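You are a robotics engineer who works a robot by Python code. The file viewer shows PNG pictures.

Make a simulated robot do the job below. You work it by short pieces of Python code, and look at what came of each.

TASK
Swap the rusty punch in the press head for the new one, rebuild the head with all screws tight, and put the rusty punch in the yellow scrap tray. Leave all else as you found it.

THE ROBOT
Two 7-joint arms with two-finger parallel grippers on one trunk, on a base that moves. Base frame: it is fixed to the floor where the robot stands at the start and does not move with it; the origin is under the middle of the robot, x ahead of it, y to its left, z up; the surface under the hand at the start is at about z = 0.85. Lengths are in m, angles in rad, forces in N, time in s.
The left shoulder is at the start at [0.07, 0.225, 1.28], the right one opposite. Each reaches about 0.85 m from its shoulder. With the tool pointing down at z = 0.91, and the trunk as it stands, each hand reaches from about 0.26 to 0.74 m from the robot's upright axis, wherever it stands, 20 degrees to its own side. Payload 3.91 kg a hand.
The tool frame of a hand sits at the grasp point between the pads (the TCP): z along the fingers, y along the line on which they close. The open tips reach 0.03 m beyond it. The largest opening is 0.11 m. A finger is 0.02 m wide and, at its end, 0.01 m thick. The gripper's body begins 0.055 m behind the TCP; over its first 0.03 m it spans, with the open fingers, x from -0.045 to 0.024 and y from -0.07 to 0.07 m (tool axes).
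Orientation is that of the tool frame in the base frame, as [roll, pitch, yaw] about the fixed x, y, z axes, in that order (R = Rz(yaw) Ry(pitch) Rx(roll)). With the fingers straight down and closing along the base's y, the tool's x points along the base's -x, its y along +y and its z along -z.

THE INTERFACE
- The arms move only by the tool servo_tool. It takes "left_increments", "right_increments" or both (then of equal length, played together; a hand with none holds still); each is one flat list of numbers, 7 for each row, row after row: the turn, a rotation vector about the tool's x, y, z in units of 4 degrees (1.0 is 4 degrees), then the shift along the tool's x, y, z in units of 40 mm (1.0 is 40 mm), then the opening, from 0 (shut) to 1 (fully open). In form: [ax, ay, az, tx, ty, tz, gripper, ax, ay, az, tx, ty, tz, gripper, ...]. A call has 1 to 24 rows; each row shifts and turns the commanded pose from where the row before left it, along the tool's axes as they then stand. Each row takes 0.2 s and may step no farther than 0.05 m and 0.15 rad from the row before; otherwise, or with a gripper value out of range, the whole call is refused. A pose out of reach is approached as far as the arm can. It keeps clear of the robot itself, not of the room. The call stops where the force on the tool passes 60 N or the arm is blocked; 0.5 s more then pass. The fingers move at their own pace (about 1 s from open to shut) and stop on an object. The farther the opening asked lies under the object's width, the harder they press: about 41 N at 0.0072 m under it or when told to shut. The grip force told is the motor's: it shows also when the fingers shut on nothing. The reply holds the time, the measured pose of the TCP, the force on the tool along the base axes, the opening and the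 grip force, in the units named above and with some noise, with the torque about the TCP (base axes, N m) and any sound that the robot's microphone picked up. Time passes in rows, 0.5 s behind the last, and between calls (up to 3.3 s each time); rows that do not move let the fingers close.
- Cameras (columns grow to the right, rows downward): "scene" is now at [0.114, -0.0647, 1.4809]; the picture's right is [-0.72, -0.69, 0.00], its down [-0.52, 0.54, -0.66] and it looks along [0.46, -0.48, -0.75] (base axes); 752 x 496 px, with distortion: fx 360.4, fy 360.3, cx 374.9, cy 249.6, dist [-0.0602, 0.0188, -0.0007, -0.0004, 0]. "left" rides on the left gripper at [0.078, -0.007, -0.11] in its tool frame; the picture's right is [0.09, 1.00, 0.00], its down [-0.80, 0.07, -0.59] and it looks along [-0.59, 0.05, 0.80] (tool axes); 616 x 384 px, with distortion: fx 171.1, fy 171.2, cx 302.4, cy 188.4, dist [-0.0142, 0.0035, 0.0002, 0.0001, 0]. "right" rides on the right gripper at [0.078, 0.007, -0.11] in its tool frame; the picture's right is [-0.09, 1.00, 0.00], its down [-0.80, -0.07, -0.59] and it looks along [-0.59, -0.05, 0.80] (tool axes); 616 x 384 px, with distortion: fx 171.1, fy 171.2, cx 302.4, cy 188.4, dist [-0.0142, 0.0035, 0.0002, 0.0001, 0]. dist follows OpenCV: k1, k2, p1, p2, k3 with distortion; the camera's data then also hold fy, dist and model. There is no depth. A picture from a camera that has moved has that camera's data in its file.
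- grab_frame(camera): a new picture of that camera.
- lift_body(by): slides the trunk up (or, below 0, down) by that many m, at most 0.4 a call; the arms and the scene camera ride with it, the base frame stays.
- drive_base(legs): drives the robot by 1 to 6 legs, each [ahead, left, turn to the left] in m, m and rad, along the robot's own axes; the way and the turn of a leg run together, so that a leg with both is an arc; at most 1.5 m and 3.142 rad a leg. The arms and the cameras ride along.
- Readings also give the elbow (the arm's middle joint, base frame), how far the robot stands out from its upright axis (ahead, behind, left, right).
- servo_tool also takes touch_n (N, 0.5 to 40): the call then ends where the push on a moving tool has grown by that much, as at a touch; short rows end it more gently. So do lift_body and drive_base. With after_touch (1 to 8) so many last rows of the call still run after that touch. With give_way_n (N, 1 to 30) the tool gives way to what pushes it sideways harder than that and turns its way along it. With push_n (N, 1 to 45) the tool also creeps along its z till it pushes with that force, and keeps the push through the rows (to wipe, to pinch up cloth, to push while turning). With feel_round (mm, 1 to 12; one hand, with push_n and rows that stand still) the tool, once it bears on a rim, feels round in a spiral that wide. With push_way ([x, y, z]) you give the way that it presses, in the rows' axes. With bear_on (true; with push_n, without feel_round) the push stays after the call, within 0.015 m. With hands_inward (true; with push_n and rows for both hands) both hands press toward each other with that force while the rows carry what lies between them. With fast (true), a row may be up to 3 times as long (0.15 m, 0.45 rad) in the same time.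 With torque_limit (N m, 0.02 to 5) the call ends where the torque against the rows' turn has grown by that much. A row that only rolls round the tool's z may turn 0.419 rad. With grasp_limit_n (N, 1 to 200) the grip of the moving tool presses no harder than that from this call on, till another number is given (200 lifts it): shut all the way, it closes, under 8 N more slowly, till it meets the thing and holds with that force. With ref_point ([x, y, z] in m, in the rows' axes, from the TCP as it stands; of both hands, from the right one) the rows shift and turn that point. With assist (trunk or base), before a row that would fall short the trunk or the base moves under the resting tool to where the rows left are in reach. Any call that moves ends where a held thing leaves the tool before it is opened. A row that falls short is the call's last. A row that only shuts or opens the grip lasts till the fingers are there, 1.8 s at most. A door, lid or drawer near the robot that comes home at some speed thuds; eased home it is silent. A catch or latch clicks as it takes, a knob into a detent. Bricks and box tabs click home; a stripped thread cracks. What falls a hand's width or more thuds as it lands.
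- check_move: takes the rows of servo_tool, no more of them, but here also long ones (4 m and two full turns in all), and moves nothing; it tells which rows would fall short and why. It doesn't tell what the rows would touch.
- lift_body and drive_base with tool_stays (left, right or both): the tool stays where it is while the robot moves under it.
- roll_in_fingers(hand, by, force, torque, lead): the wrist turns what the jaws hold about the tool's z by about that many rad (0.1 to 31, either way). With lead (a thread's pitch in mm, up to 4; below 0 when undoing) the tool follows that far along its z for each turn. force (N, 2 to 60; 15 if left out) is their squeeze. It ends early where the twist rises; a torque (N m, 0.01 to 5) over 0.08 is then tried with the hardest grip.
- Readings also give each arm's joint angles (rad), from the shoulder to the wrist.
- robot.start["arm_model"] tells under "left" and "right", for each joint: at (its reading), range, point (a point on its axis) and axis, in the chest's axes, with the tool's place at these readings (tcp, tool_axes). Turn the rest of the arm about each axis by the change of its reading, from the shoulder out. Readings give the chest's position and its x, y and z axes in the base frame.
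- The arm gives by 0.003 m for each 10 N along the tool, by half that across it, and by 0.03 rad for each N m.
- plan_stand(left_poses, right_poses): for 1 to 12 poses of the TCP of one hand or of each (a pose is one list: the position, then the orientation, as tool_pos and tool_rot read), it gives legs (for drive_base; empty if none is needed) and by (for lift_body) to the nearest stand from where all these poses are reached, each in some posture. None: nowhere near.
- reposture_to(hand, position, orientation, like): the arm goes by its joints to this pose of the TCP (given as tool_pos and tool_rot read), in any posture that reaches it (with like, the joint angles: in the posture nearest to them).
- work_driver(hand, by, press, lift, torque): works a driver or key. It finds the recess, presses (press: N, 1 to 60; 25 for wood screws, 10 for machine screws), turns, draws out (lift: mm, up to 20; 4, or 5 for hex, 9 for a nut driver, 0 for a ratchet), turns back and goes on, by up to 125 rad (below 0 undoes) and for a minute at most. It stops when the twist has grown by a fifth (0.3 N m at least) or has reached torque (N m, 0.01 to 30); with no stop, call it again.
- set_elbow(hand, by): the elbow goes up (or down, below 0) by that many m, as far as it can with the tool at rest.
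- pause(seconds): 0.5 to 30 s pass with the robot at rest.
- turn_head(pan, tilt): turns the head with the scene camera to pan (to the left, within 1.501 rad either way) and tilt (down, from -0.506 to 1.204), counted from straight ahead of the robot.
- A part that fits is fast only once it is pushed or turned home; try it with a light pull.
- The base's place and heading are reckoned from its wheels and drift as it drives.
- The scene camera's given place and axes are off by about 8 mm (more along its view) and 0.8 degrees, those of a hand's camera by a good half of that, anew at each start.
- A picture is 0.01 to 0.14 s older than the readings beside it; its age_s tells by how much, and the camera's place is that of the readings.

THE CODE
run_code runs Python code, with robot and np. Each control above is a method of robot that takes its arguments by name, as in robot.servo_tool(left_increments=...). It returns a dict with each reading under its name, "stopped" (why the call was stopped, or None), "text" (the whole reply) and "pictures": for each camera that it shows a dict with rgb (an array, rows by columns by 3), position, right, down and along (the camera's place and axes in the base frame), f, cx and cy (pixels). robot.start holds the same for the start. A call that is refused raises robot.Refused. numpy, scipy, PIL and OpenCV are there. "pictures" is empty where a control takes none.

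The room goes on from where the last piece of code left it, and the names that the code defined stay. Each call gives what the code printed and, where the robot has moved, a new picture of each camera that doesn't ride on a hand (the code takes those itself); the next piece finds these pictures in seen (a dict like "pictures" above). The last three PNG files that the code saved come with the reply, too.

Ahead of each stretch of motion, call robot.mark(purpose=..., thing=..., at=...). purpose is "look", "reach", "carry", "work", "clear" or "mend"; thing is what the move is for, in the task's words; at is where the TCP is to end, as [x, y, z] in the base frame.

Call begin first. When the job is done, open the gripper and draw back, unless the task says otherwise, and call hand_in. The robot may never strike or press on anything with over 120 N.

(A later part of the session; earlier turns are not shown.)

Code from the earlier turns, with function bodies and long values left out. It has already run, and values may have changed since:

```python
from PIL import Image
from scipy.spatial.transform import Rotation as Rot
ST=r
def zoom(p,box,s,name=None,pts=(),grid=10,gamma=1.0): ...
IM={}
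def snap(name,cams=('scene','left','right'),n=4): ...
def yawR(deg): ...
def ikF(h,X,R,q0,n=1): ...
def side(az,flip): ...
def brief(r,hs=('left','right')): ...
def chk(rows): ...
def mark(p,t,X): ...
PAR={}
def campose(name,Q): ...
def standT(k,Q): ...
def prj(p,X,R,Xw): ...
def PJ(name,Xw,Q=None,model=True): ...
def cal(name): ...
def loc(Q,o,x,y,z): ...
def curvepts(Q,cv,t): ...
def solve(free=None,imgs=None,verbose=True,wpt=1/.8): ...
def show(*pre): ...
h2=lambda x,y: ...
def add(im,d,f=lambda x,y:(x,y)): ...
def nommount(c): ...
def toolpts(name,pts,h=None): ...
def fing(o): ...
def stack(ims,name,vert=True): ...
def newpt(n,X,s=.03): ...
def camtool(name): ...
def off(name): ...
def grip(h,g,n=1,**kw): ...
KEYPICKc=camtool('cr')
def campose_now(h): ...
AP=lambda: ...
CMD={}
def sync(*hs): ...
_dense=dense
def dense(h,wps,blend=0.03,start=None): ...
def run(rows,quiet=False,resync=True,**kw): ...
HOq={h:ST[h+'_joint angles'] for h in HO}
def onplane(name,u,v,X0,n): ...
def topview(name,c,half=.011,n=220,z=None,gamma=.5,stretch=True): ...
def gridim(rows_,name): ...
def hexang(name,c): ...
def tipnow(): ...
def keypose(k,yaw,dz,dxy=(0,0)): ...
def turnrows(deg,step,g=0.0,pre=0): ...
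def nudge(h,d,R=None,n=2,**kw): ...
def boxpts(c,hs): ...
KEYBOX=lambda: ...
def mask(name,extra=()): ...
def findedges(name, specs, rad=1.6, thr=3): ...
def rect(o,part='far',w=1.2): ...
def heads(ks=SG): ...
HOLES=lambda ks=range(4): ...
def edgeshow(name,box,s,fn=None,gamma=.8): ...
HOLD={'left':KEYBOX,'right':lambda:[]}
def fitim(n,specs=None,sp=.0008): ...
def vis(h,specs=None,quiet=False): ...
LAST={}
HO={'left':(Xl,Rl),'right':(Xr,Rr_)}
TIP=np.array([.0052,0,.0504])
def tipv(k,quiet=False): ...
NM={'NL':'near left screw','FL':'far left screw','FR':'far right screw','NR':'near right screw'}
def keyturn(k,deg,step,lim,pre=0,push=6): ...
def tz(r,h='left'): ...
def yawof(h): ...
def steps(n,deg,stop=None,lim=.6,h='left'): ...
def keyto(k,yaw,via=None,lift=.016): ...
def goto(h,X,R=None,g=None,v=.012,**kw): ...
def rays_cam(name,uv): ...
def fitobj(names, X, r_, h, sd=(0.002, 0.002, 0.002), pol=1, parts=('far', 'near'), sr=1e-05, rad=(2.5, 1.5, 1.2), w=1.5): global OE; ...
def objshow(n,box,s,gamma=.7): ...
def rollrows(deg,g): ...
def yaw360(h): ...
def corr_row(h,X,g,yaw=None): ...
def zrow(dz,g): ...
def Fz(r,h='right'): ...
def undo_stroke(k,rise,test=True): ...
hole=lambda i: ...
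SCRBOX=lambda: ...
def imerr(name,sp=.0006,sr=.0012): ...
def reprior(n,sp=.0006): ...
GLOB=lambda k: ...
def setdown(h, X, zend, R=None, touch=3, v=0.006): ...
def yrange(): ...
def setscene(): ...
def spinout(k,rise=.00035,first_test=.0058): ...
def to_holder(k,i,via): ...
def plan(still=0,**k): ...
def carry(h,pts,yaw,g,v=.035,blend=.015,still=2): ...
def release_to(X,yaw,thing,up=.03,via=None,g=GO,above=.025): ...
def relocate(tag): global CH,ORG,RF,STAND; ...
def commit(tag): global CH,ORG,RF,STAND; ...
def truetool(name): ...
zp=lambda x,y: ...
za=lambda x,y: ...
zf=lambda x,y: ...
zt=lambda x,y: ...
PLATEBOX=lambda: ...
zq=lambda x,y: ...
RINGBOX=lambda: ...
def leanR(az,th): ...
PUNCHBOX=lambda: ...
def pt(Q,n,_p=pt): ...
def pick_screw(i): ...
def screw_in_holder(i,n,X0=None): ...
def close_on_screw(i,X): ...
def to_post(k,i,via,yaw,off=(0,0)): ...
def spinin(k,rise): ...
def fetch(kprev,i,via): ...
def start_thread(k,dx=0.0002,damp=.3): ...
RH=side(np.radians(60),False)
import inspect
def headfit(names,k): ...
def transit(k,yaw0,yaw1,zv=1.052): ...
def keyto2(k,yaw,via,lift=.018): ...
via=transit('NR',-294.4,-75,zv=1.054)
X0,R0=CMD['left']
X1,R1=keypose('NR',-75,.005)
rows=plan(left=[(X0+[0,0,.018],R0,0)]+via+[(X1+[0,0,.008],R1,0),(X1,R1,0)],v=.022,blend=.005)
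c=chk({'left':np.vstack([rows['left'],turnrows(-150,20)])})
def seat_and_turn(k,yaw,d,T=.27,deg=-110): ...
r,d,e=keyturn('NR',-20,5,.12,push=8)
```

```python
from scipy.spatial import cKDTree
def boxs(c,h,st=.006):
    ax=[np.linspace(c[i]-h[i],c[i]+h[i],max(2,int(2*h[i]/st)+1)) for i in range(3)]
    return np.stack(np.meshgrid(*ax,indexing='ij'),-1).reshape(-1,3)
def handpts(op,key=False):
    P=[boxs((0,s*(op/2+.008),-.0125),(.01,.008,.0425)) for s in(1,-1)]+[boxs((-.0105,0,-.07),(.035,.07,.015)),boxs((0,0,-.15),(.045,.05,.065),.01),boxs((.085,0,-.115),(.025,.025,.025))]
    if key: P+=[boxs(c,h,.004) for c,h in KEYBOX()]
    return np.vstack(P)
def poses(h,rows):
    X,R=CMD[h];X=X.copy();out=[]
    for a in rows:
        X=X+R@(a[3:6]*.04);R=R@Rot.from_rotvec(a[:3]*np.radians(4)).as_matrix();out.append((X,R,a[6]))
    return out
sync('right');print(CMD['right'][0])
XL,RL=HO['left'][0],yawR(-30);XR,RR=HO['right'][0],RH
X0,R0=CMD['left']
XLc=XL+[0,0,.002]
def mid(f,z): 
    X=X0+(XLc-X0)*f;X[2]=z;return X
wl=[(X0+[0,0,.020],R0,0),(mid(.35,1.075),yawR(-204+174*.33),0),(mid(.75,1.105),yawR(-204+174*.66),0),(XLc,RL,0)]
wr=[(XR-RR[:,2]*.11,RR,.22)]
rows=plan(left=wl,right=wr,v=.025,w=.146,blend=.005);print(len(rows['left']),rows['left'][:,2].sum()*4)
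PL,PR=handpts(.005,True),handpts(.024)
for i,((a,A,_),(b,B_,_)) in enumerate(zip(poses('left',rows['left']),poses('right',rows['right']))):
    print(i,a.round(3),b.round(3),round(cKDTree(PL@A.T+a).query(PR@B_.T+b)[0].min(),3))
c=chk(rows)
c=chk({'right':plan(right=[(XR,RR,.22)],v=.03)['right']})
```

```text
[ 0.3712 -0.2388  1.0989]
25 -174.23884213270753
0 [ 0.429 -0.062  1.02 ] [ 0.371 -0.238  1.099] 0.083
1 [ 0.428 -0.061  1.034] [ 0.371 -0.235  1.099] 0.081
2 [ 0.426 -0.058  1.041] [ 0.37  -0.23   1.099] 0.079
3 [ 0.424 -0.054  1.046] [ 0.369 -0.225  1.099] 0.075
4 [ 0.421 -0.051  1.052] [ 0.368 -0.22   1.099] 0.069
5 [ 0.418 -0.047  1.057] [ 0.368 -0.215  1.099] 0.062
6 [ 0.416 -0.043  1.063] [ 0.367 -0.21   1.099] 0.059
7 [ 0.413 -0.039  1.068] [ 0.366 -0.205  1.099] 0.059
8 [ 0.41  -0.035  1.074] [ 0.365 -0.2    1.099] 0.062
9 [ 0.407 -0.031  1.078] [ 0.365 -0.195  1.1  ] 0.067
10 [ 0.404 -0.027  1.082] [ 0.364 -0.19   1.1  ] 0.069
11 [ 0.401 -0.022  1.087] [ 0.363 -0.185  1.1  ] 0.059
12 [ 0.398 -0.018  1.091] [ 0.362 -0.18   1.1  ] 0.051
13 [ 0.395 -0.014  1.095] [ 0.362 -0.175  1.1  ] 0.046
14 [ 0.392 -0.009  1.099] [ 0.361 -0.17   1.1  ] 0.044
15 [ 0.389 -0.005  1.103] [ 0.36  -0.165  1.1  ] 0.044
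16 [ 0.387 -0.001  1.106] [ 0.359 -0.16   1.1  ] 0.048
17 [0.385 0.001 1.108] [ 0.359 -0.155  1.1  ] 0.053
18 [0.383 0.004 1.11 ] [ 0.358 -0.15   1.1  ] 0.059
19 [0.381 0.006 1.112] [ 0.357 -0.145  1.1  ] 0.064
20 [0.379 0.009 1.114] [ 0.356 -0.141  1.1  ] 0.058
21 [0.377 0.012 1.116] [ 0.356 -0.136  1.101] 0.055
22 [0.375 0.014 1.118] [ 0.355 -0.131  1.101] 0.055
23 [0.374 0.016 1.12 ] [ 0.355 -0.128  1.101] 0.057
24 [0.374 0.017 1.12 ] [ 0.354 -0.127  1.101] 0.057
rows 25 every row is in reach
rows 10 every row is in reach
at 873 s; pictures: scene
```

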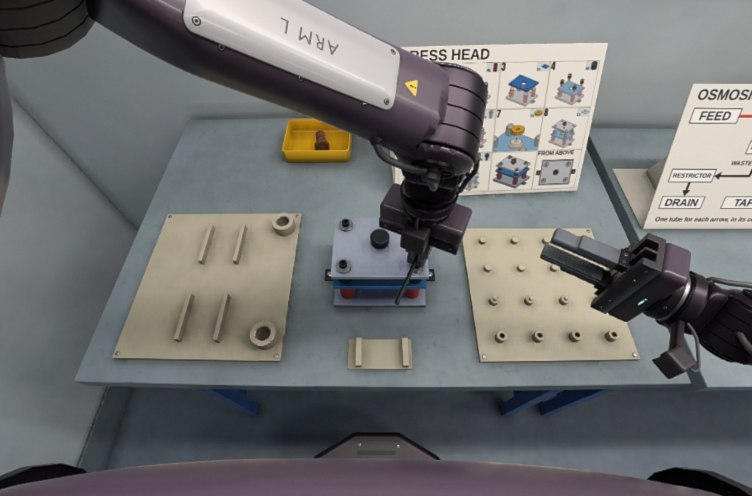

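```python
from scipy.spatial.transform import Slerp
XP,RP=KEYPICKc[0].copy(),yawR(90)
def sl(Ra,Rb,f): return Slerp([0,1],Rot.from_matrix([Ra,Rb]))(f).as_matrix()
wr_all=[(XR-RR[:,2]*.11,RR,.22),(XR,RR,.22),(np.array([.335,0,1.04]),sl(RR,RP,.6),.22),(XP+[0,0,.06],RP,.22),(XP,RP,.22)]
rr=plan(right=wr_all,v=.04,blend=.005);c=chk(rr);print(c['text'])
print(np.degrees(Rot.from_matrix(RR.T@RP).magnitude()))
print(ST['right_joint angles'])
```

```text
rows 28 right hand would fall short: row 11, 12, 13, 14 (row 11: the arm would meet the other arm; short by 0.028 m and 0.297 rad; another posture of the arm reaches the last pose; with assist the robot looks for a place from which the rows are in reach)
right hand would fall short: row 11, 12, 13, 14 (row 11: the arm would meet the other arm; short by 0.028 m and 0.297 rad; another posture of the arm reaches the last pose; with assist the robot looks for a place from which the rows are in reach)
138.59037789072914
[1.646, 1.988, -2.267, 2.244, 0.063, 0.791, 2.557]
at 873 s; pictures: scene
```

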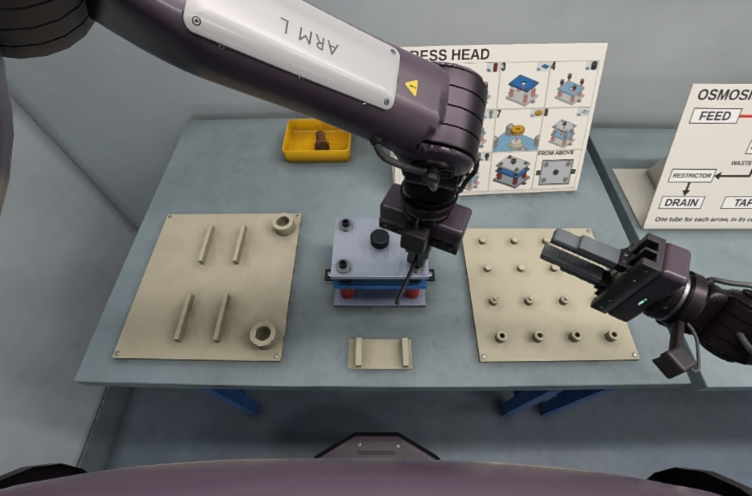

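```python
def rowsfrom(h,ps):
    X,R=CMD[h];out=[]
    for X1,R1,g in ps:
        out.append([*(Rot.from_matrix(R.T@R1).as_rotvec()/np.radians(4)),*(R.T@(np.array(X1)-X)/.04),g]);X,R=np.array(X1),R1
    return np.array(out)
XA=np.array([.44,.25,1.17])
Lp=[(mid(.35,1.075),yawR(-147),0),(mid(.75,1.105),yawR(-89),0),(XLc,RL,0),(XLc,RL,0),(XLc+[0,0,.06],RL,.22),(XA,yawR(-35),.22)]
Rp=[(CMD['right'][0],RR,.22)]*2+[(XR-RR[:,2]*.11,RR,.22),(XR,RR,.22),(XR,RR,0),(XR,RR,0)]
V=np.array([.335,0,1.04]);E=XP+[0,0,.06]
for f in np.linspace(0,1,9)[1:]:
    X=XR+(V-XR)*f/.6 if f<=.6 else V+(E-V)*(f-.6)/.4
    Rp.append((X,sl(RR,RP,f),0))
Rp.append((XP,RP,0));Lp+= [Lp[-1]]*(len(Rp)-len(Lp))
c=chk({'left':rowsfrom('left',Lp),'right':rowsfrom('right',Rp)});print(c)
```

```text
rows 15 every row is in reach
{'stopped': None, 'text': 'every row is in reach', 'every row is in reach': '', 'pictures': {}}
at 873 s; pictures: scene
```

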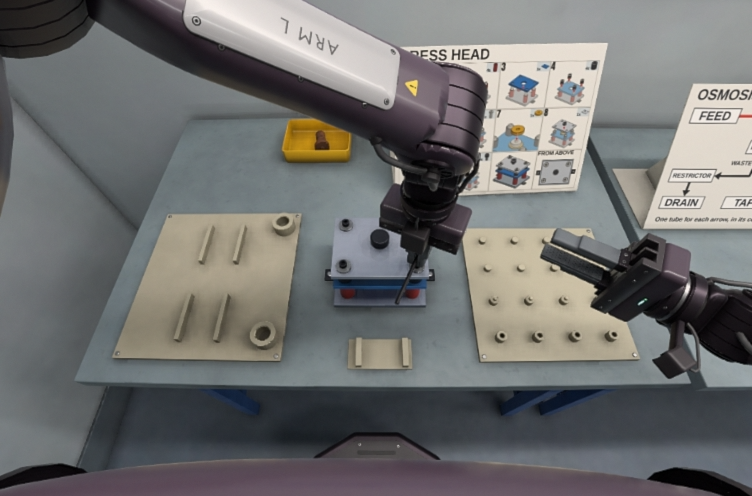

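```python
X0,R0=CMD['left']
mark('carry','hex key, out of the screw and to the right hand',XLc)
Ru=yawR(-204.2+1.2);Xu=X0+R0@TIP-Ru@TIP
r=run(plan(left=[(Xu+[0,0,.003],Ru,0),(Xu+[0,0,.02],Ru,0)],N=3,blend=.001),quiet=True,resync=False)
print(r['stopped'],r['left_force'],r['left_opening'])
if not r['stopped']:
    CMD['left']=(Xu+[0,0,.0176],Ru)
    wl=[(mid(.35,1.075),yawR(-203+173*.33),0),(mid(.75,1.105),yawR(-203+173*.66),0),(XL,RL,0)]
    rows=plan(left=wl,right=wr,v=.025,w=.146,blend=.005,N=24)
    print(np.linalg.norm(rows['left'][:,:3],axis=1).max()*np.radians(4))
    r=run(rows,resync=False)
    vis('left');sync('right');print(CMD['right'][0])
    snap('h2')
    Image.fromarray(IM['h2l']['rgb']).resize((1232,768),Image.BICUBIC).save('a.png')
    Image.fromarray(IM['h2r']['rgb']).resize((1232,768),Image.BICUBIC).save('b.png')
```

```text
None [-0.3, 0.6, 0.7] 0.0053
0.13978795267196417
t=880.2 stopped=None
 left [0.3752 0.0187 1.1174] yaw/pit/rol [-30.91  -0.11  -0.15] F [-0.   0.5 -0.2] T [ 0.03  0.03 -0.01] open 0.0053 grip 40.9 q [ 2.17  0.3  -1.84  2.01 -1.24  0.48  2.74]
 right [ 0.3542 -0.1262  1.1017] yaw/pit/rol [-29.99   0.17  90.22] F [-0.   0.1 -0.4] T [-0.02  0.   -0.  ] open 0.0242 grip 0.0 q [ 1.32  1.7  -2.19  2.44  0.36  0.43  2.47]
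  left joints allow a turn about the tool's z of: [6.109, -0.175] | right joints allow a turn about the tool's z of: [0.524, -5.411]
  vis v160l [0.3747 0.0184 1.1164] [-30.88  -0.09  -0.14] corr [ 0.8 -0.4 -0.5] sd [0.36 0.29 0.24]
[ 0.3542 -0.1256  1.1031]
at 880 s; pictures: scene, a.png, b.png
```

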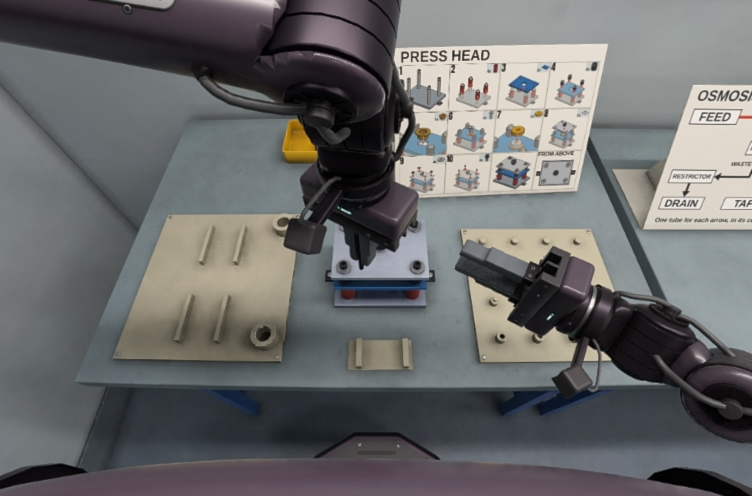

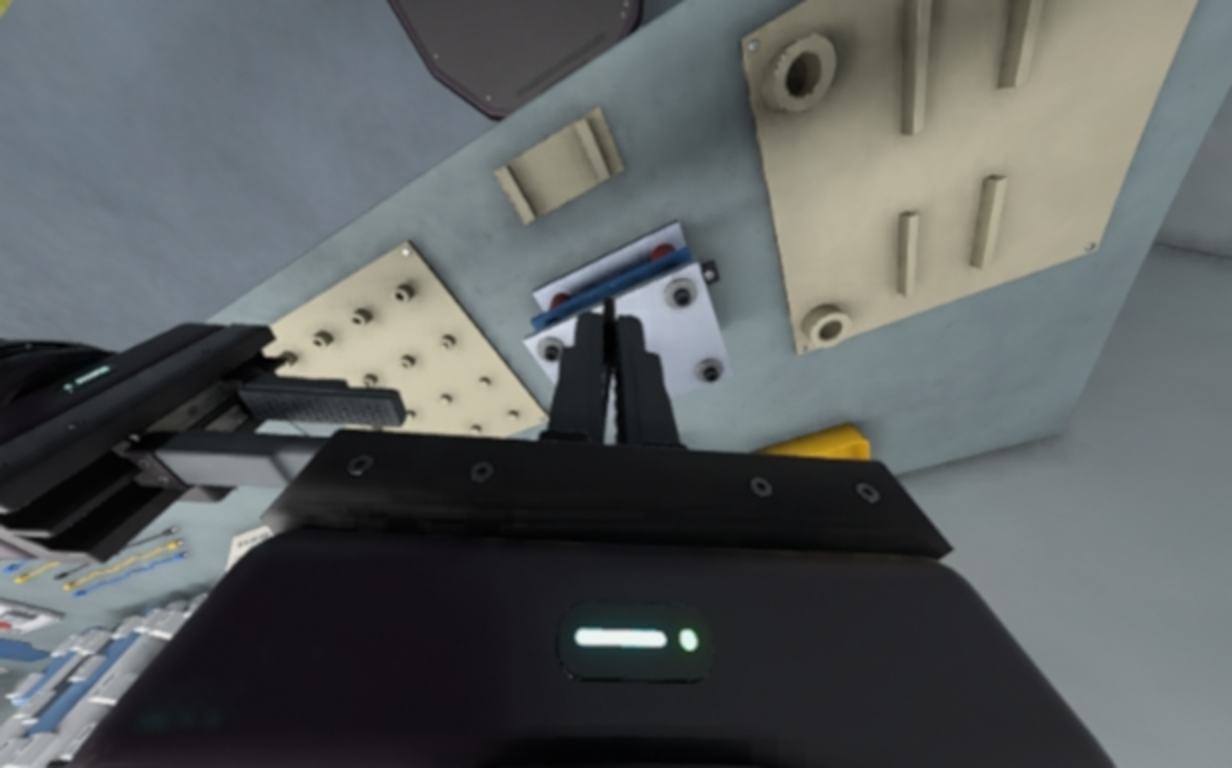

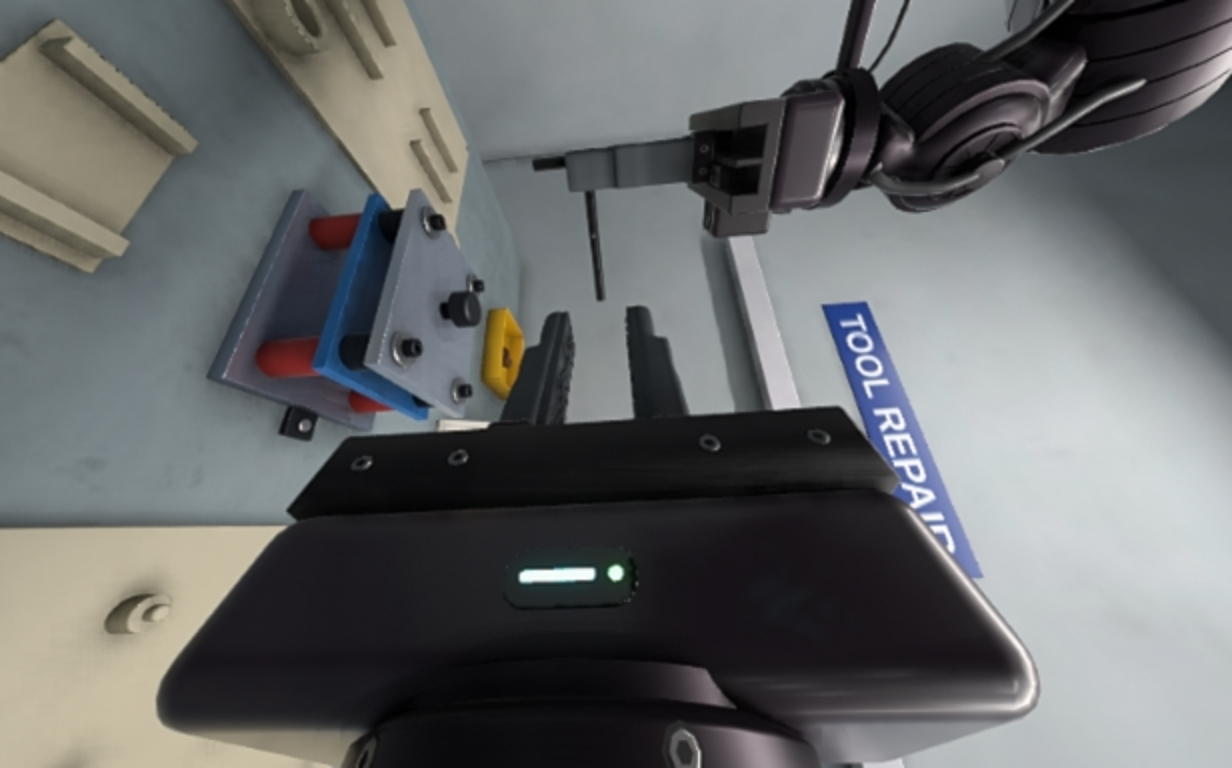

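```python
XLn,RLn=CMD['left']
K=np.array([[TIP[0],0,TIP[2]],[TIP[0],0,.0175],[-.04,0,.0175],[TIP[0]-.0915,0,.0175]])@RLn.T+XLn
u=PJ('h2r',K);print(u)
zoom(IM['h2r'],(250,60,340,170),9,'a.png',pts=u,gamma=.7)
# same relative pose as at the first hand-over
Xo,Ro=HO['left'];Xr,Rr=HO['right']
rel=Ro.T@(Xr-Xo);print(rel)
RRn=RLn@RL.T@RH
XRn=XLn+RLn@np.array([rel[0],rel[1],.0175]);print(XRn,(K-XRn)@RRn)
```

```text
[[265.5804  82.51  ]
 [292.1461  79.6165]
 [296.2324 118.2666]
 [299.5906 150.0289]]
[-0.0546 -0.0238  0.0175]
[ 0.4093 -0.0301  1.099 ] [[ 0.0598 -0.0329  0.0238]
 [ 0.0598  0.      0.0238]
 [ 0.0146  0.      0.0238]
 [-0.0317  0.      0.0238]]
at 880 s; pictures: a.png
```

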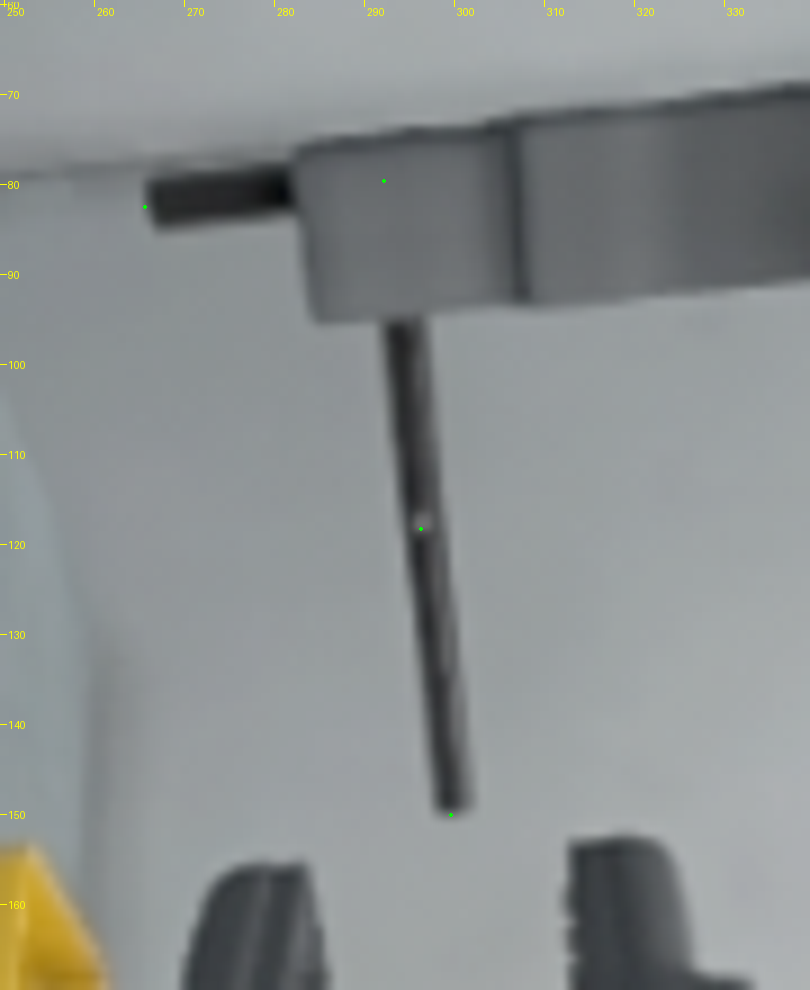

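```python
XRn=XRn+RRn[:,2]*.0033
sync('right');c0=CMD['right'][0].copy();sync('right');c1=CMD['right'][0].copy()
CMD['right']=((c0+c1+np.array([0.3542,-0.1262,1.1017])+np.array([0.3542,-0.1256,1.1031]))/4,CMD['right'][1]);print(CMD['right'][0])
mark('reach','hex key in the left hand',XRn)
r=run(plan(right=[(XRn,RRn,.22)],v=.02,still=1),resync=False)
snap('h3',('right','left'))
u=PJ('h3r',K);print(u)
zoom(IM['h3r'],(230,20,370,200),6,'a.png',pts=u,gamma=.7)
sync('right');X,R=CMD['right'];print((K-X)@R)
```

```text
[ 0.3542 -0.1258  1.1027]
t=882.3 stopped=None
 right [ 0.4107 -0.0289  1.0974] yaw/pit/rol [-30.97  -0.    89.7 ] F [-0.2  0.3 -1. ] T [ 0.01 -0.03 -0.01] open 0.0242 grip 0.1 q [ 1.28  1.19 -2.09  2.32  0.54  0.03  2.55]
  right joints allow a turn about the tool's z of: [0.349, -5.585]
[[244.8091  96.5292]
 [292.1493  91.6044]
 [298.8711 152.9915]
 [303.5874 196.0501]]
[[ 0.0595 -0.032   0.0212]
 [ 0.0595  0.0009  0.0212]
 [ 0.0143  0.0009  0.0213]
 [-0.032   0.0009  0.0214]]
at 882 s; pictures: scene, a.png
```

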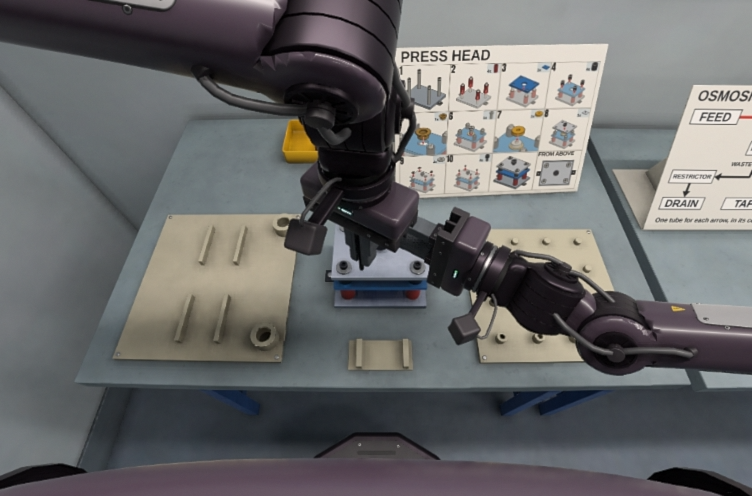

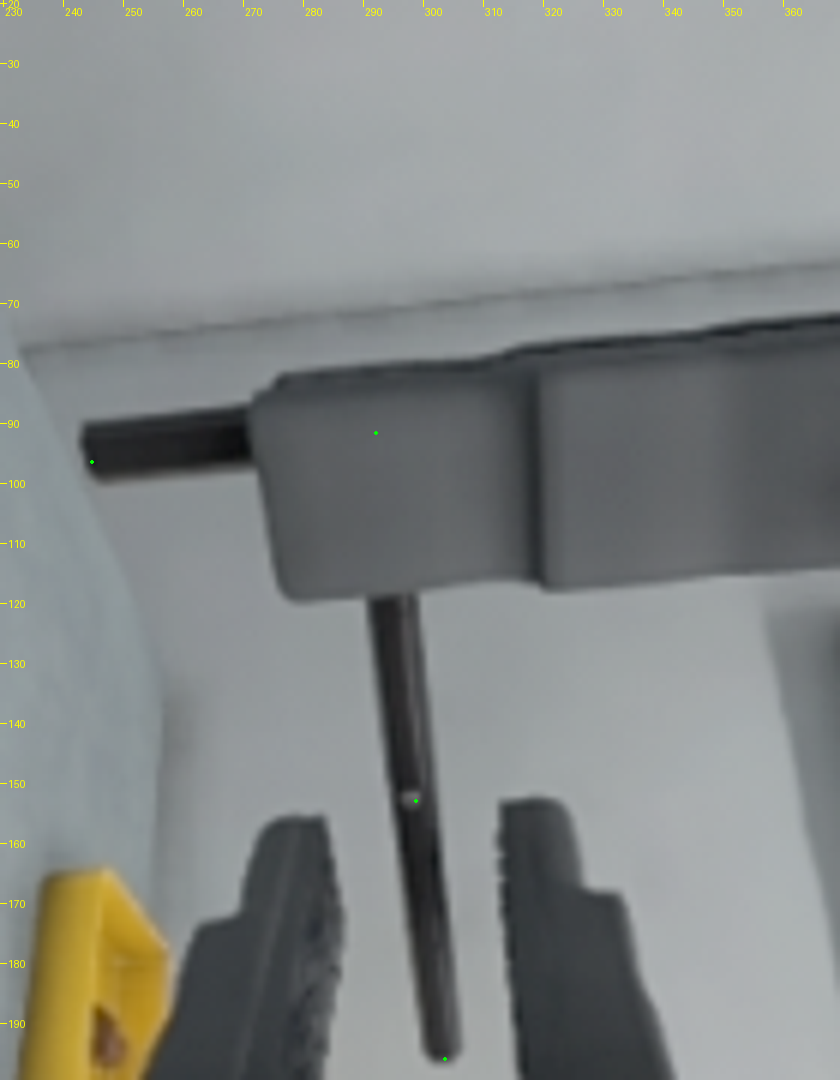

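```python
r=grip('right',0.0,n=2,resync=False)
print(r['left_force'],r['left_opening'],r['right_opening'],r['right_gripper_force'])
```

```text
t=883.7 stopped=None
 right [ 0.4114 -0.0288  1.0986] yaw/pit/rol [-30.97  -0.    89.7 ] F [ 0.8 -0.8  0.5] T [-0.01 -0.08  0.01] open 0.0056 grip 41.1 q [ 1.28  1.19 -2.09  2.32  0.54  0.03  2.55]
  right joints allow a turn about the tool's z of: [0.349, -5.585]
[0.7, -0.1, -0.9] 0.0053 0.0056 41.1
at 884 s; pictures: scene
```

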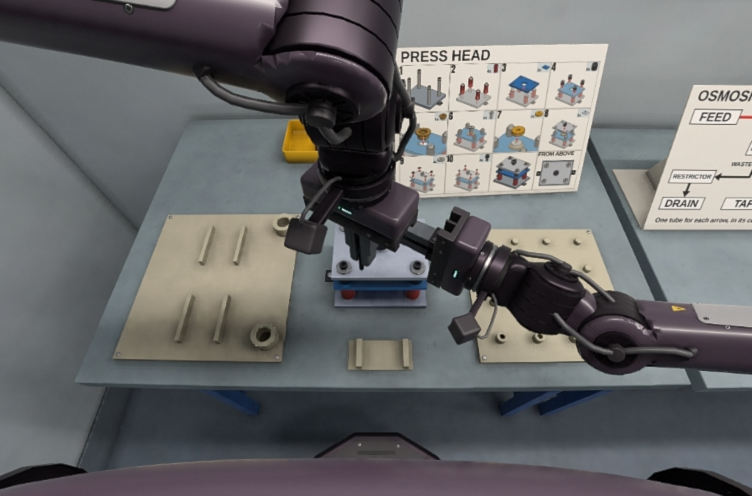

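```python
sync('right');a=CMD['right'][0];CMD['right']=((a+np.array([0.4114,-0.0288,1.0986]))/2,CMD['right'][1])
XLn,RLn=CMD['left'];XR1,RR1=CMD['right']
XA=np.array([.40,.28,1.15])
rl=plan(left=[(XLn+[0,0,.055],RLn,.22),(np.array([.39,.12,1.18]),yawR(-35),.5),(XA,yawR(-45),.8)],v=.035,blend=.012)['left']
KT=np.array([.0597,0,.0212])   # bend of the key in the right tool
RP=yawR(90);XPn=np.array([.3057,-.0482,.873])-RP@KT;print(XPn,KEYPICKc[0])
E=XPn+[0,0,.02]
rr=plan(right=[(np.array([.345,-.005,1.03]),sl(RR1,RP,.62),0),(XPn+[0,0,.06],RP,0),(E,RP,0)],v=.03,w=.146,blend=.02)['right']
print(len(rl),len(rr))
D=5
N=max(len(rl),D+len(rr))
rows={'left':np.vstack([rl,np.tile([0,0,0,0,0,0,rl[-1,6]],(N-len(rl),1))]),'right':np.vstack([np.zeros((D,7)),rr,np.zeros((N-D-len(rr),7))])}
KP=np.vstack([boxs((.014,0,.0212),(.048,.003,.003),.004),boxs((.0597,-.016,.0212),(.003,.017,.003),.004)])
PRk=np.vstack([handpts(.005),KP])
PRESS=boxs((.475,-.004,.918),(.065,.082,.068),.008)
for i,((a,A,g),(b,B_,_)) in enumerate(zip(poses('left',rows['left']),poses('right',rows['right']))):
    Pw=PRk@B_.T+b
    print(i,a.round(3),round(g,2),b.round(3),round(cKDTree(handpts(g*.11)@A.T+a).query(Pw)[0].min(),3),'press',round(cKDTree(PRESS).query(Pw)[0].min(),3),'zmin',Pw[:,2].min().round(3))
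c=chk(rows)
```

```text
[0.3057 0.0115 0.8942] [0.3049 0.0113 0.8934]
12 21
0 [0.375 0.018 1.123] 0.03 [ 0.411 -0.028  1.099] 0.002 press 0.043 zmin 1.029
1 [0.375 0.018 1.143] 0.11 [ 0.411 -0.028  1.099] 0.012 press 0.043 zmin 1.029
2 [0.376 0.027 1.172] 0.24 [ 0.411 -0.028  1.099] 0.04 press 0.043 zmin 1.029
3 [0.381 0.059 1.175] 0.33 [ 0.411 -0.028  1.099] 0.043 press 0.043 zmin 1.029
4 [0.386 0.092 1.178] 0.42 [ 0.411 -0.028  1.099] 0.055 press 0.043 zmin 1.029
5 [0.39  0.124 1.179] 0.51 [ 0.41  -0.028  1.097] 0.077 press 0.043 zmin 1.028
6 [0.392 0.157 1.173] 0.57 [ 0.406 -0.027  1.094] 0.105 press 0.043 zmin 1.025
7 [0.394 0.189 1.167] 0.63 [ 0.4   -0.024  1.087] 0.138 press 0.042 zmin 1.021
8 [0.396 0.222 1.161] 0.69 [ 0.394 -0.022  1.081] 0.168 press 0.042 zmin 1.018
9 [0.398 0.254 1.155] 0.75 [ 0.388 -0.02   1.074] 0.196 press 0.042 zmin 1.016
10 [0.4   0.274 1.151] 0.79 [ 0.381 -0.018  1.068] 0.213 press 0.042 zmin 1.009
11 [0.4  0.28 1.15] 0.8 [ 0.375 -0.016  1.061] 0.217 press 0.042 zmin 0.999
12 [0.4  0.28 1.15] 0.8 [ 0.369 -0.013  1.055] 0.216 press 0.043 zmin 0.991
13 [0.4  0.28 1.15] 0.8 [ 0.363 -0.011  1.049] 0.216 press 0.044 zmin 0.984
14 [0.4  0.28 1.15] 0.8 [ 0.357 -0.009  1.042] 0.209 press 0.044 zmin 0.978
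15 [0.4  0.28 1.15] 0.8 [ 0.351 -0.007  1.035] 0.205 press 0.045 zmin 0.972
16 [0.4  0.28 1.15] 0.8 [ 0.345 -0.005  1.028] 0.203 press 0.046 zmin 0.967
17 [0.4  0.28 1.15] 0.8 [ 0.338 -0.002  1.017] 0.207 press 0.045 zmin 0.96
18 [0.4  0.28 1.15] 0.8 [0.332 0.    1.006] 0.206 press 0.044 zmin 0.953
19 [0.4  0.28 1.15] 0.8 [0.326 0.003 0.994] 0.208 press 0.042 zmin 0.947
20 [0.4  0.28 1.15] 0.8 [0.32  0.005 0.982] 0.199 press 0.041 zmin 0.941
21 [0.4  0.28 1.15] 0.8 [0.314 0.008 0.971] 0.181 press 0.04 zmin 0.936
22 [0.4  0.28 1.15] 0.8 [0.309 0.01  0.959] 0.158 press 0.039 zmin 0.928
23 [0.4  0.28 1.15] 0.8 [0.306 0.011 0.937] 0.154 press 0.035 zmin 0.907
24 [0.4  0.28 1.15] 0.8 [0.306 0.011 0.92 ] 0.16 press 0.034 zmin 0.89
25 [0.4  0.28 1.15] 0.8 [0.306 0.011 0.914] 0.163 press 0.034 zmin 0.884
rows 26 every row is in reach
at 884 s; pictures: scene
```

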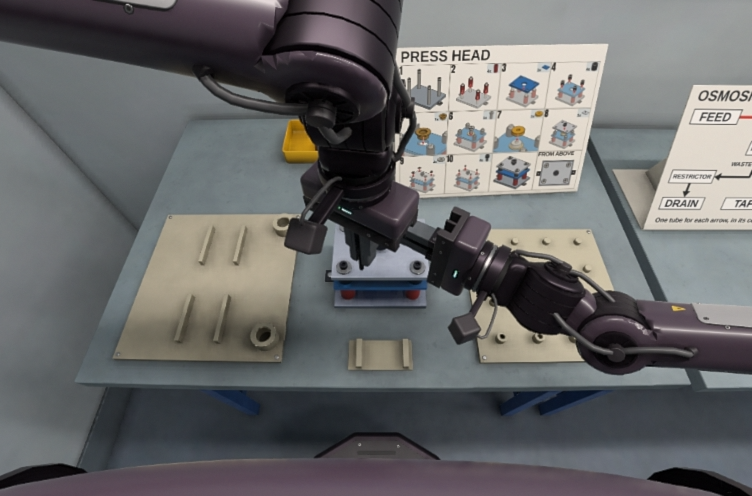

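```python
mark('clear','left hand, off the hex key',XLn+[0,0,.055])
r=grip('left',.22,resync=False,quiet=True);print(r['left_opening'],r['right_opening'],r['right_force'])
assert r['left_opening']>.018 and r['right_opening']>.004
HOLD['left']=lambda:[]
r=run(plan(left=[(XLn+[0,0,.055],RLn,.22)],v=.03),quiet=True,resync=False);print(r['stopped'],r['right_opening'])
assert not r['stopped']
CMD['left']=(XLn+[0,0,.055],RLn);CMD['right']=(XR1,RR1)
rl=plan(left=[(np.array([.39,.12,1.18]),yawR(-35),.5),(XA,yawR(-45),.8)],v=.035,blend=.02)['left']
D=3;N=24
rows={'left':np.vstack([rl,np.tile([0,0,0,0,0,0,rl[-1,6]],(N-len(rl),1))]),'right':np.vstack([np.zeros((D,7)),rr])}
mn=min(cKDTree(handpts(g*.11)@A.T+a).query(PRk@B_.T+b)[0].min() for (a,A,g),(b,B_,_) in zip(poses('left',rows['left']),poses('right',rows['right'])));print('min gap',mn)
c=chk(rows)
if mn>.03 and 'every row' in c['text']:
    mark('carry','hex key back to its cradle',E)
    r=run(rows,resync=False)
    HOLD['right']=lambda:[((.014,0,.0212),(.048,.0036,.0036)),((.0597,-.016,.0212),(.0036,.018,.0036))]
    vis('right');n=LAST['right']
    X,R=CMD['right'];KR=np.array([[.0597,-.0329,.0212],[.0597,0,.0212],[.0143,0,.0212],[-.032,0,.0212]])
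    u=PJ(n,KR@R.T+X);zoom(IM[n],(200,20,400,220),5,'a.png',pts=u,gamma=.8)
```

```text
0.0242 0.0056 [0.2, 0.8, -0.4]
None 0.0056
min gap 0.040606785934943095
rows 24 every row is in reach
t=891.7 stopped=None
 left [0.4    0.2798 1.1505] yaw/pit/rol [-44.89  -0.23   0.15] F [-0.8  0.5 -0.4] T [-0.    0.01  0.  ] open 0.0876 grip 0.2 q [ 2.62  0.97 -2.35  2.13 -1.41  0.51  1.77]
 right [0.3058 0.0107 0.9134] yaw/pit/rol [89.82  0.23  0.09] F [ 0.1  0.3 -0.4] T [0.02 0.01 0.02] open 0.0056 grip 41.5 q [ 1.86  0.   -2.19  2.04 -0.9   0.    1.94]
  left joints allow a turn about the tool's z of: [4.712, -1.222] | right joints allow a turn about the tool's z of: [1.222, -2.443]
  vis v161r [0.3056 0.0106 0.9131] [89.93  0.3   0.18] corr [ 0.5 -0.1 -0.8] sd [0.26 0.25 0.22]
at 892 s; pictures: scene, a.png
```

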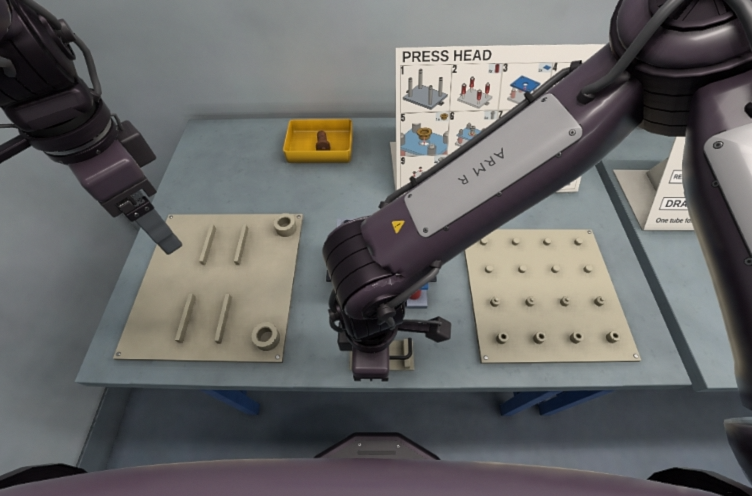

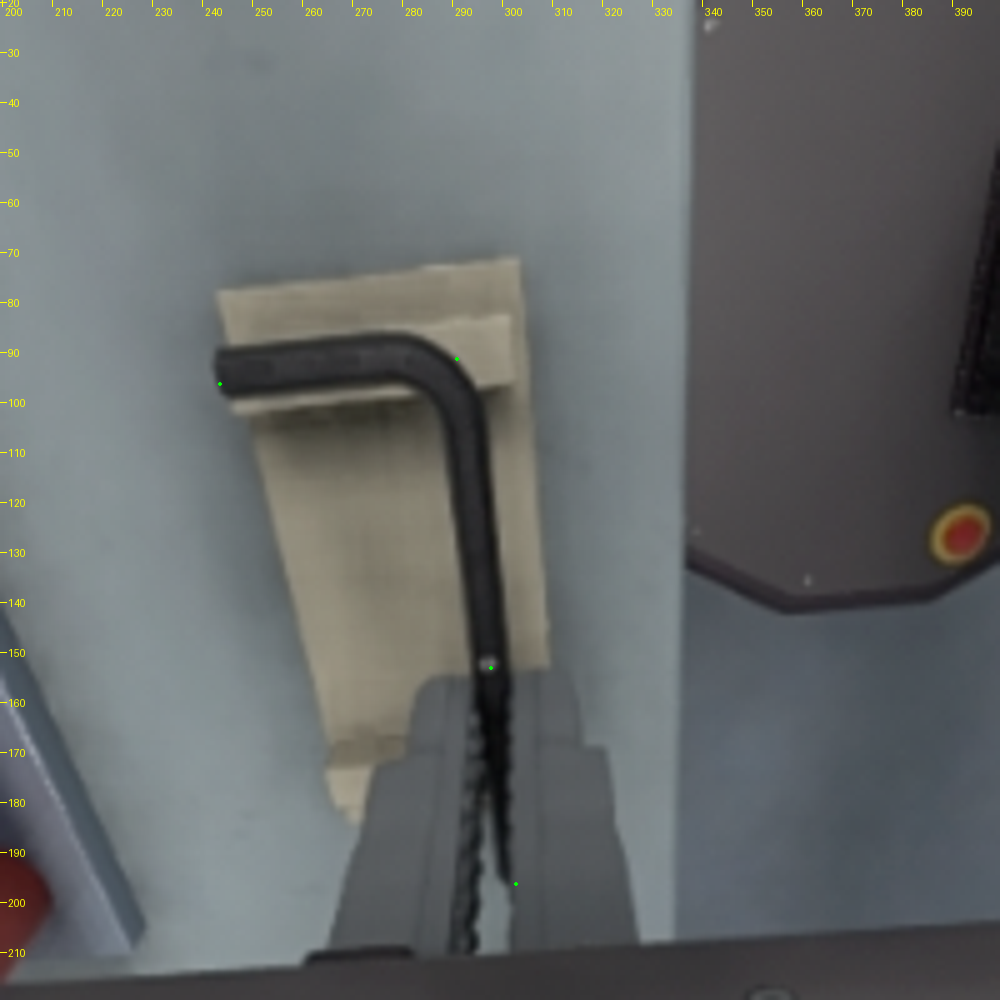

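```python
from scipy.optimize import fsolve
def bp(n,u,z):
    return np.r_[fsolve(lambda xy:PJ(n,np.array([[xy[0],xy[1],z]]))[0]-u,[.32,-.04]),z]
for u in [(301.5,82.5),(302,95.5),(246,100)]: print(u,bp(n,np.array(u),.870))
K0=np.array([[.339,-.0482,.872],[.3057,-.0482,.873],[.3057,.0432,.873]])
ims=[]
for m in ['cr','dr']:
    u=PJ(m,K0);c=u.mean(0);print(m,IM[m]['tool']['right'][0],u)
    ims.append(zoom(IM[m],(c[0]-70,c[1]-70,c[0]+70,c[1]+70),5,pts=u,gamma=.8))
stack(ims,'a.png',vert=False)
```

```text
(301.5, 82.5) [ 0.298  -0.0521  0.87  ]
(302, 95.5) [ 0.2984 -0.0431  0.87  ]
(246, 100) [ 0.3441 -0.044   0.87  ]
cr [0.3058 0.0115 0.8938] [[244.5859  96.2959]
 [292.0009  91.6327]
 [303.2933 196.3371]]
dr [0.3052 0.0115 0.8953] [[242.9064  96.0123]
 [290.4663  91.3997]
 [302.1192 196.2046]]
at 892 s; pictures: a.png
```

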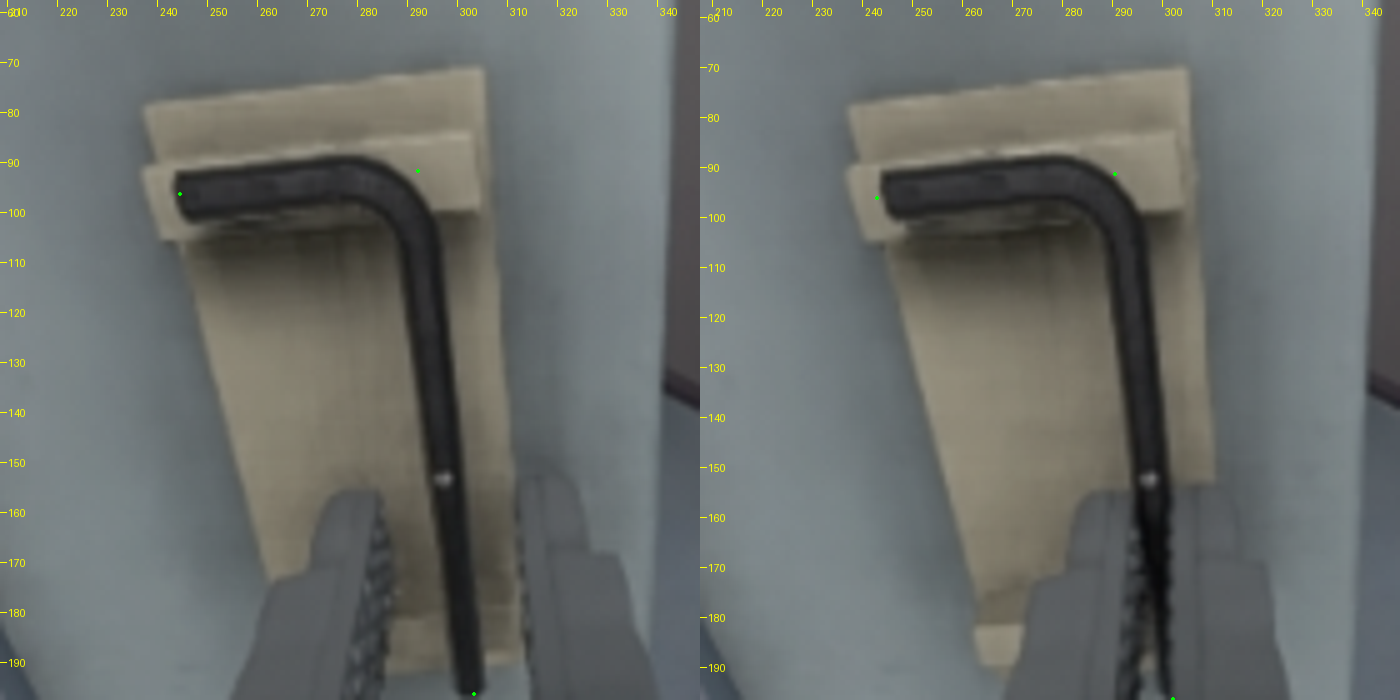

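```python
XD=np.array([.3058,.0123,.894])
mark('carry','hex key onto its cradle',XD)
r=setdown('right',XD,.891,R=RP,touch=2.5,v=.005)
vis('right');n=LAST['right'];brief(r,('right',))
zoom(IM[n],(210,58,350,198),6,'a.png',pts=PJ(n,K0),gamma=.8)
```

```text
setdown stopped in row 8 (right hand): the force on the tool changed by as much as was asked; the commanded pose now lies on the row's line, as far along as the tool got [0.7, -0.6, -0.8]
  vis v162r [0.3065 0.0121 0.8931] [89.86  0.33  0.2 ] corr [ 0.6 -0.   0.4] sd [0.24 0.24 0.27]
t=893.9 stopped=stopped in row 8 (right hand): the force on the tool changed by as much as was asked; the commanded pose now lies on the row's line, as far along as the tool got
 right [0.3069 0.0126 0.8937] yaw/pit/rol [89.82  0.23  0.21] F [ 0.8 -0.4 -0.8] T [0.01 0.01 0.03] open 0.0056 grip 41.5 q [ 1.8  -0.02 -2.23  1.99 -0.88 -0.03  1.92]
  right joints allow a turn about the tool's z of: [1.222, -2.269] | stopped in row 8 (right hand): the force on the tool changed by as much as was asked; the commanded pose now lies on the row's line, as far along as the tool got
at 894 s; pictures: scene, a.png
```

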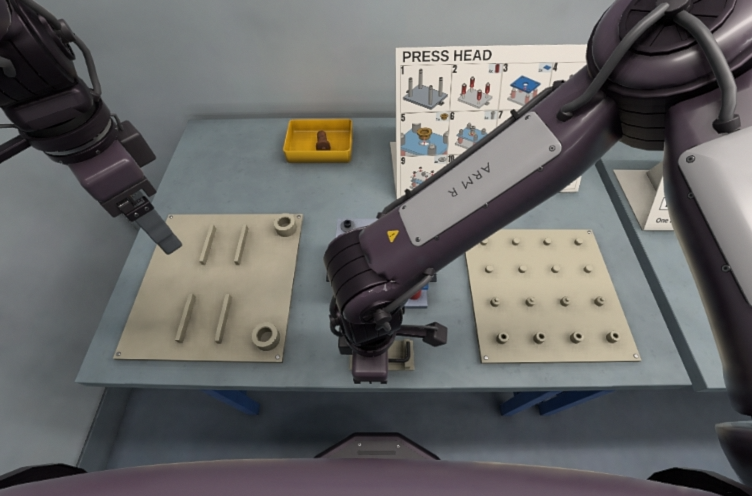

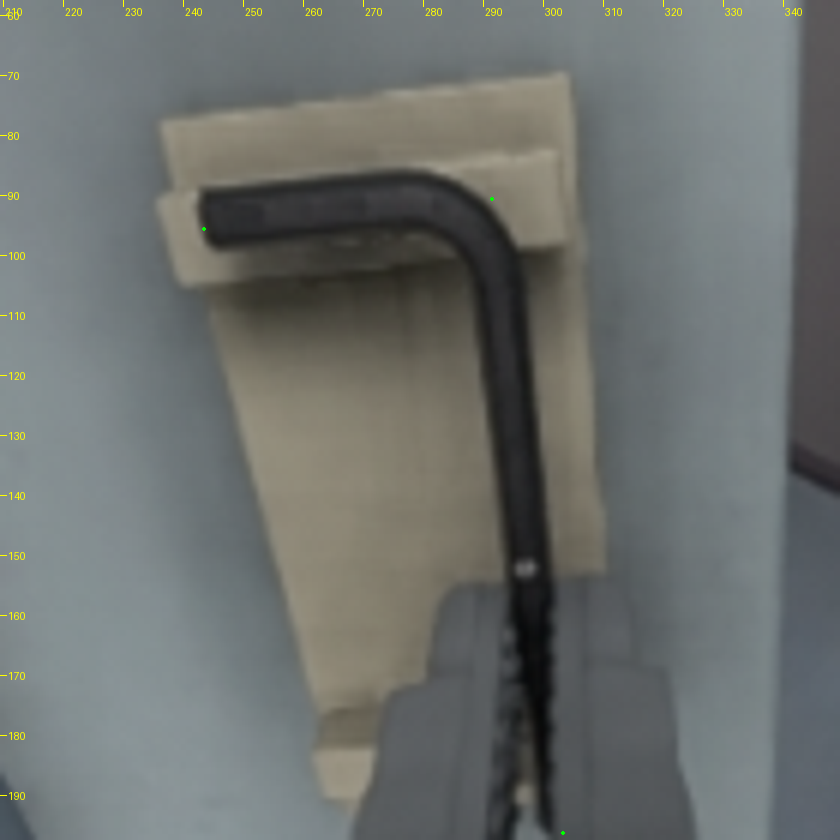

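```python
X,R=CMD['right'];XE=np.array([.33,-.25,1.13])
mark('clear','right hand, off the hex key and away',XE)
r=grip('right',.22,resync=False,quiet=True);print(r['right_opening'],r['right_force'])
HOLD['right']=lambda:[]
snap('z1',('right',))
CMD['right']=(X,R)
rows=plan(right=[(X+[0,0,.06],R,.22),(np.array([.31,-.08,1.06]),yawR(80),.5),(XE,yawR(60),.8)],v=.035,blend=.03)
c=chk(rows)
if 'every row' in c['text'] and r['right_opening']>.018:
    r=run(rows,resync=False)
snap('z2',n=6)
Image.fromarray(IM['z2s']['rgb']).resize((1504,992),Image.BICUBIC).save('a.png')
zoom(IM['z1r'],(210,58,350,198),6,'b.png',pts=PJ('z1r',K0),gamma=.8)
```

```text
0.0248 [-0.3, -0.3, -0.5]
rows 14 every row is in reach
t=899.0 stopped=None
 right [ 0.3284 -0.2515  1.1288] yaw/pit/rol [60.2  -0.34  0.15] F [-0.6  0.2  0.5] T [-0.01  0.02 -0.02] open 0.0876 grip 0.0 q [ 2.67  1.14 -2.29  2.43 -1.47  0.49  1.68]
  right joints allow a turn about the tool's z of: [1.222, -4.712]
at 899 s; pictures: scene, a.png, b.png
```

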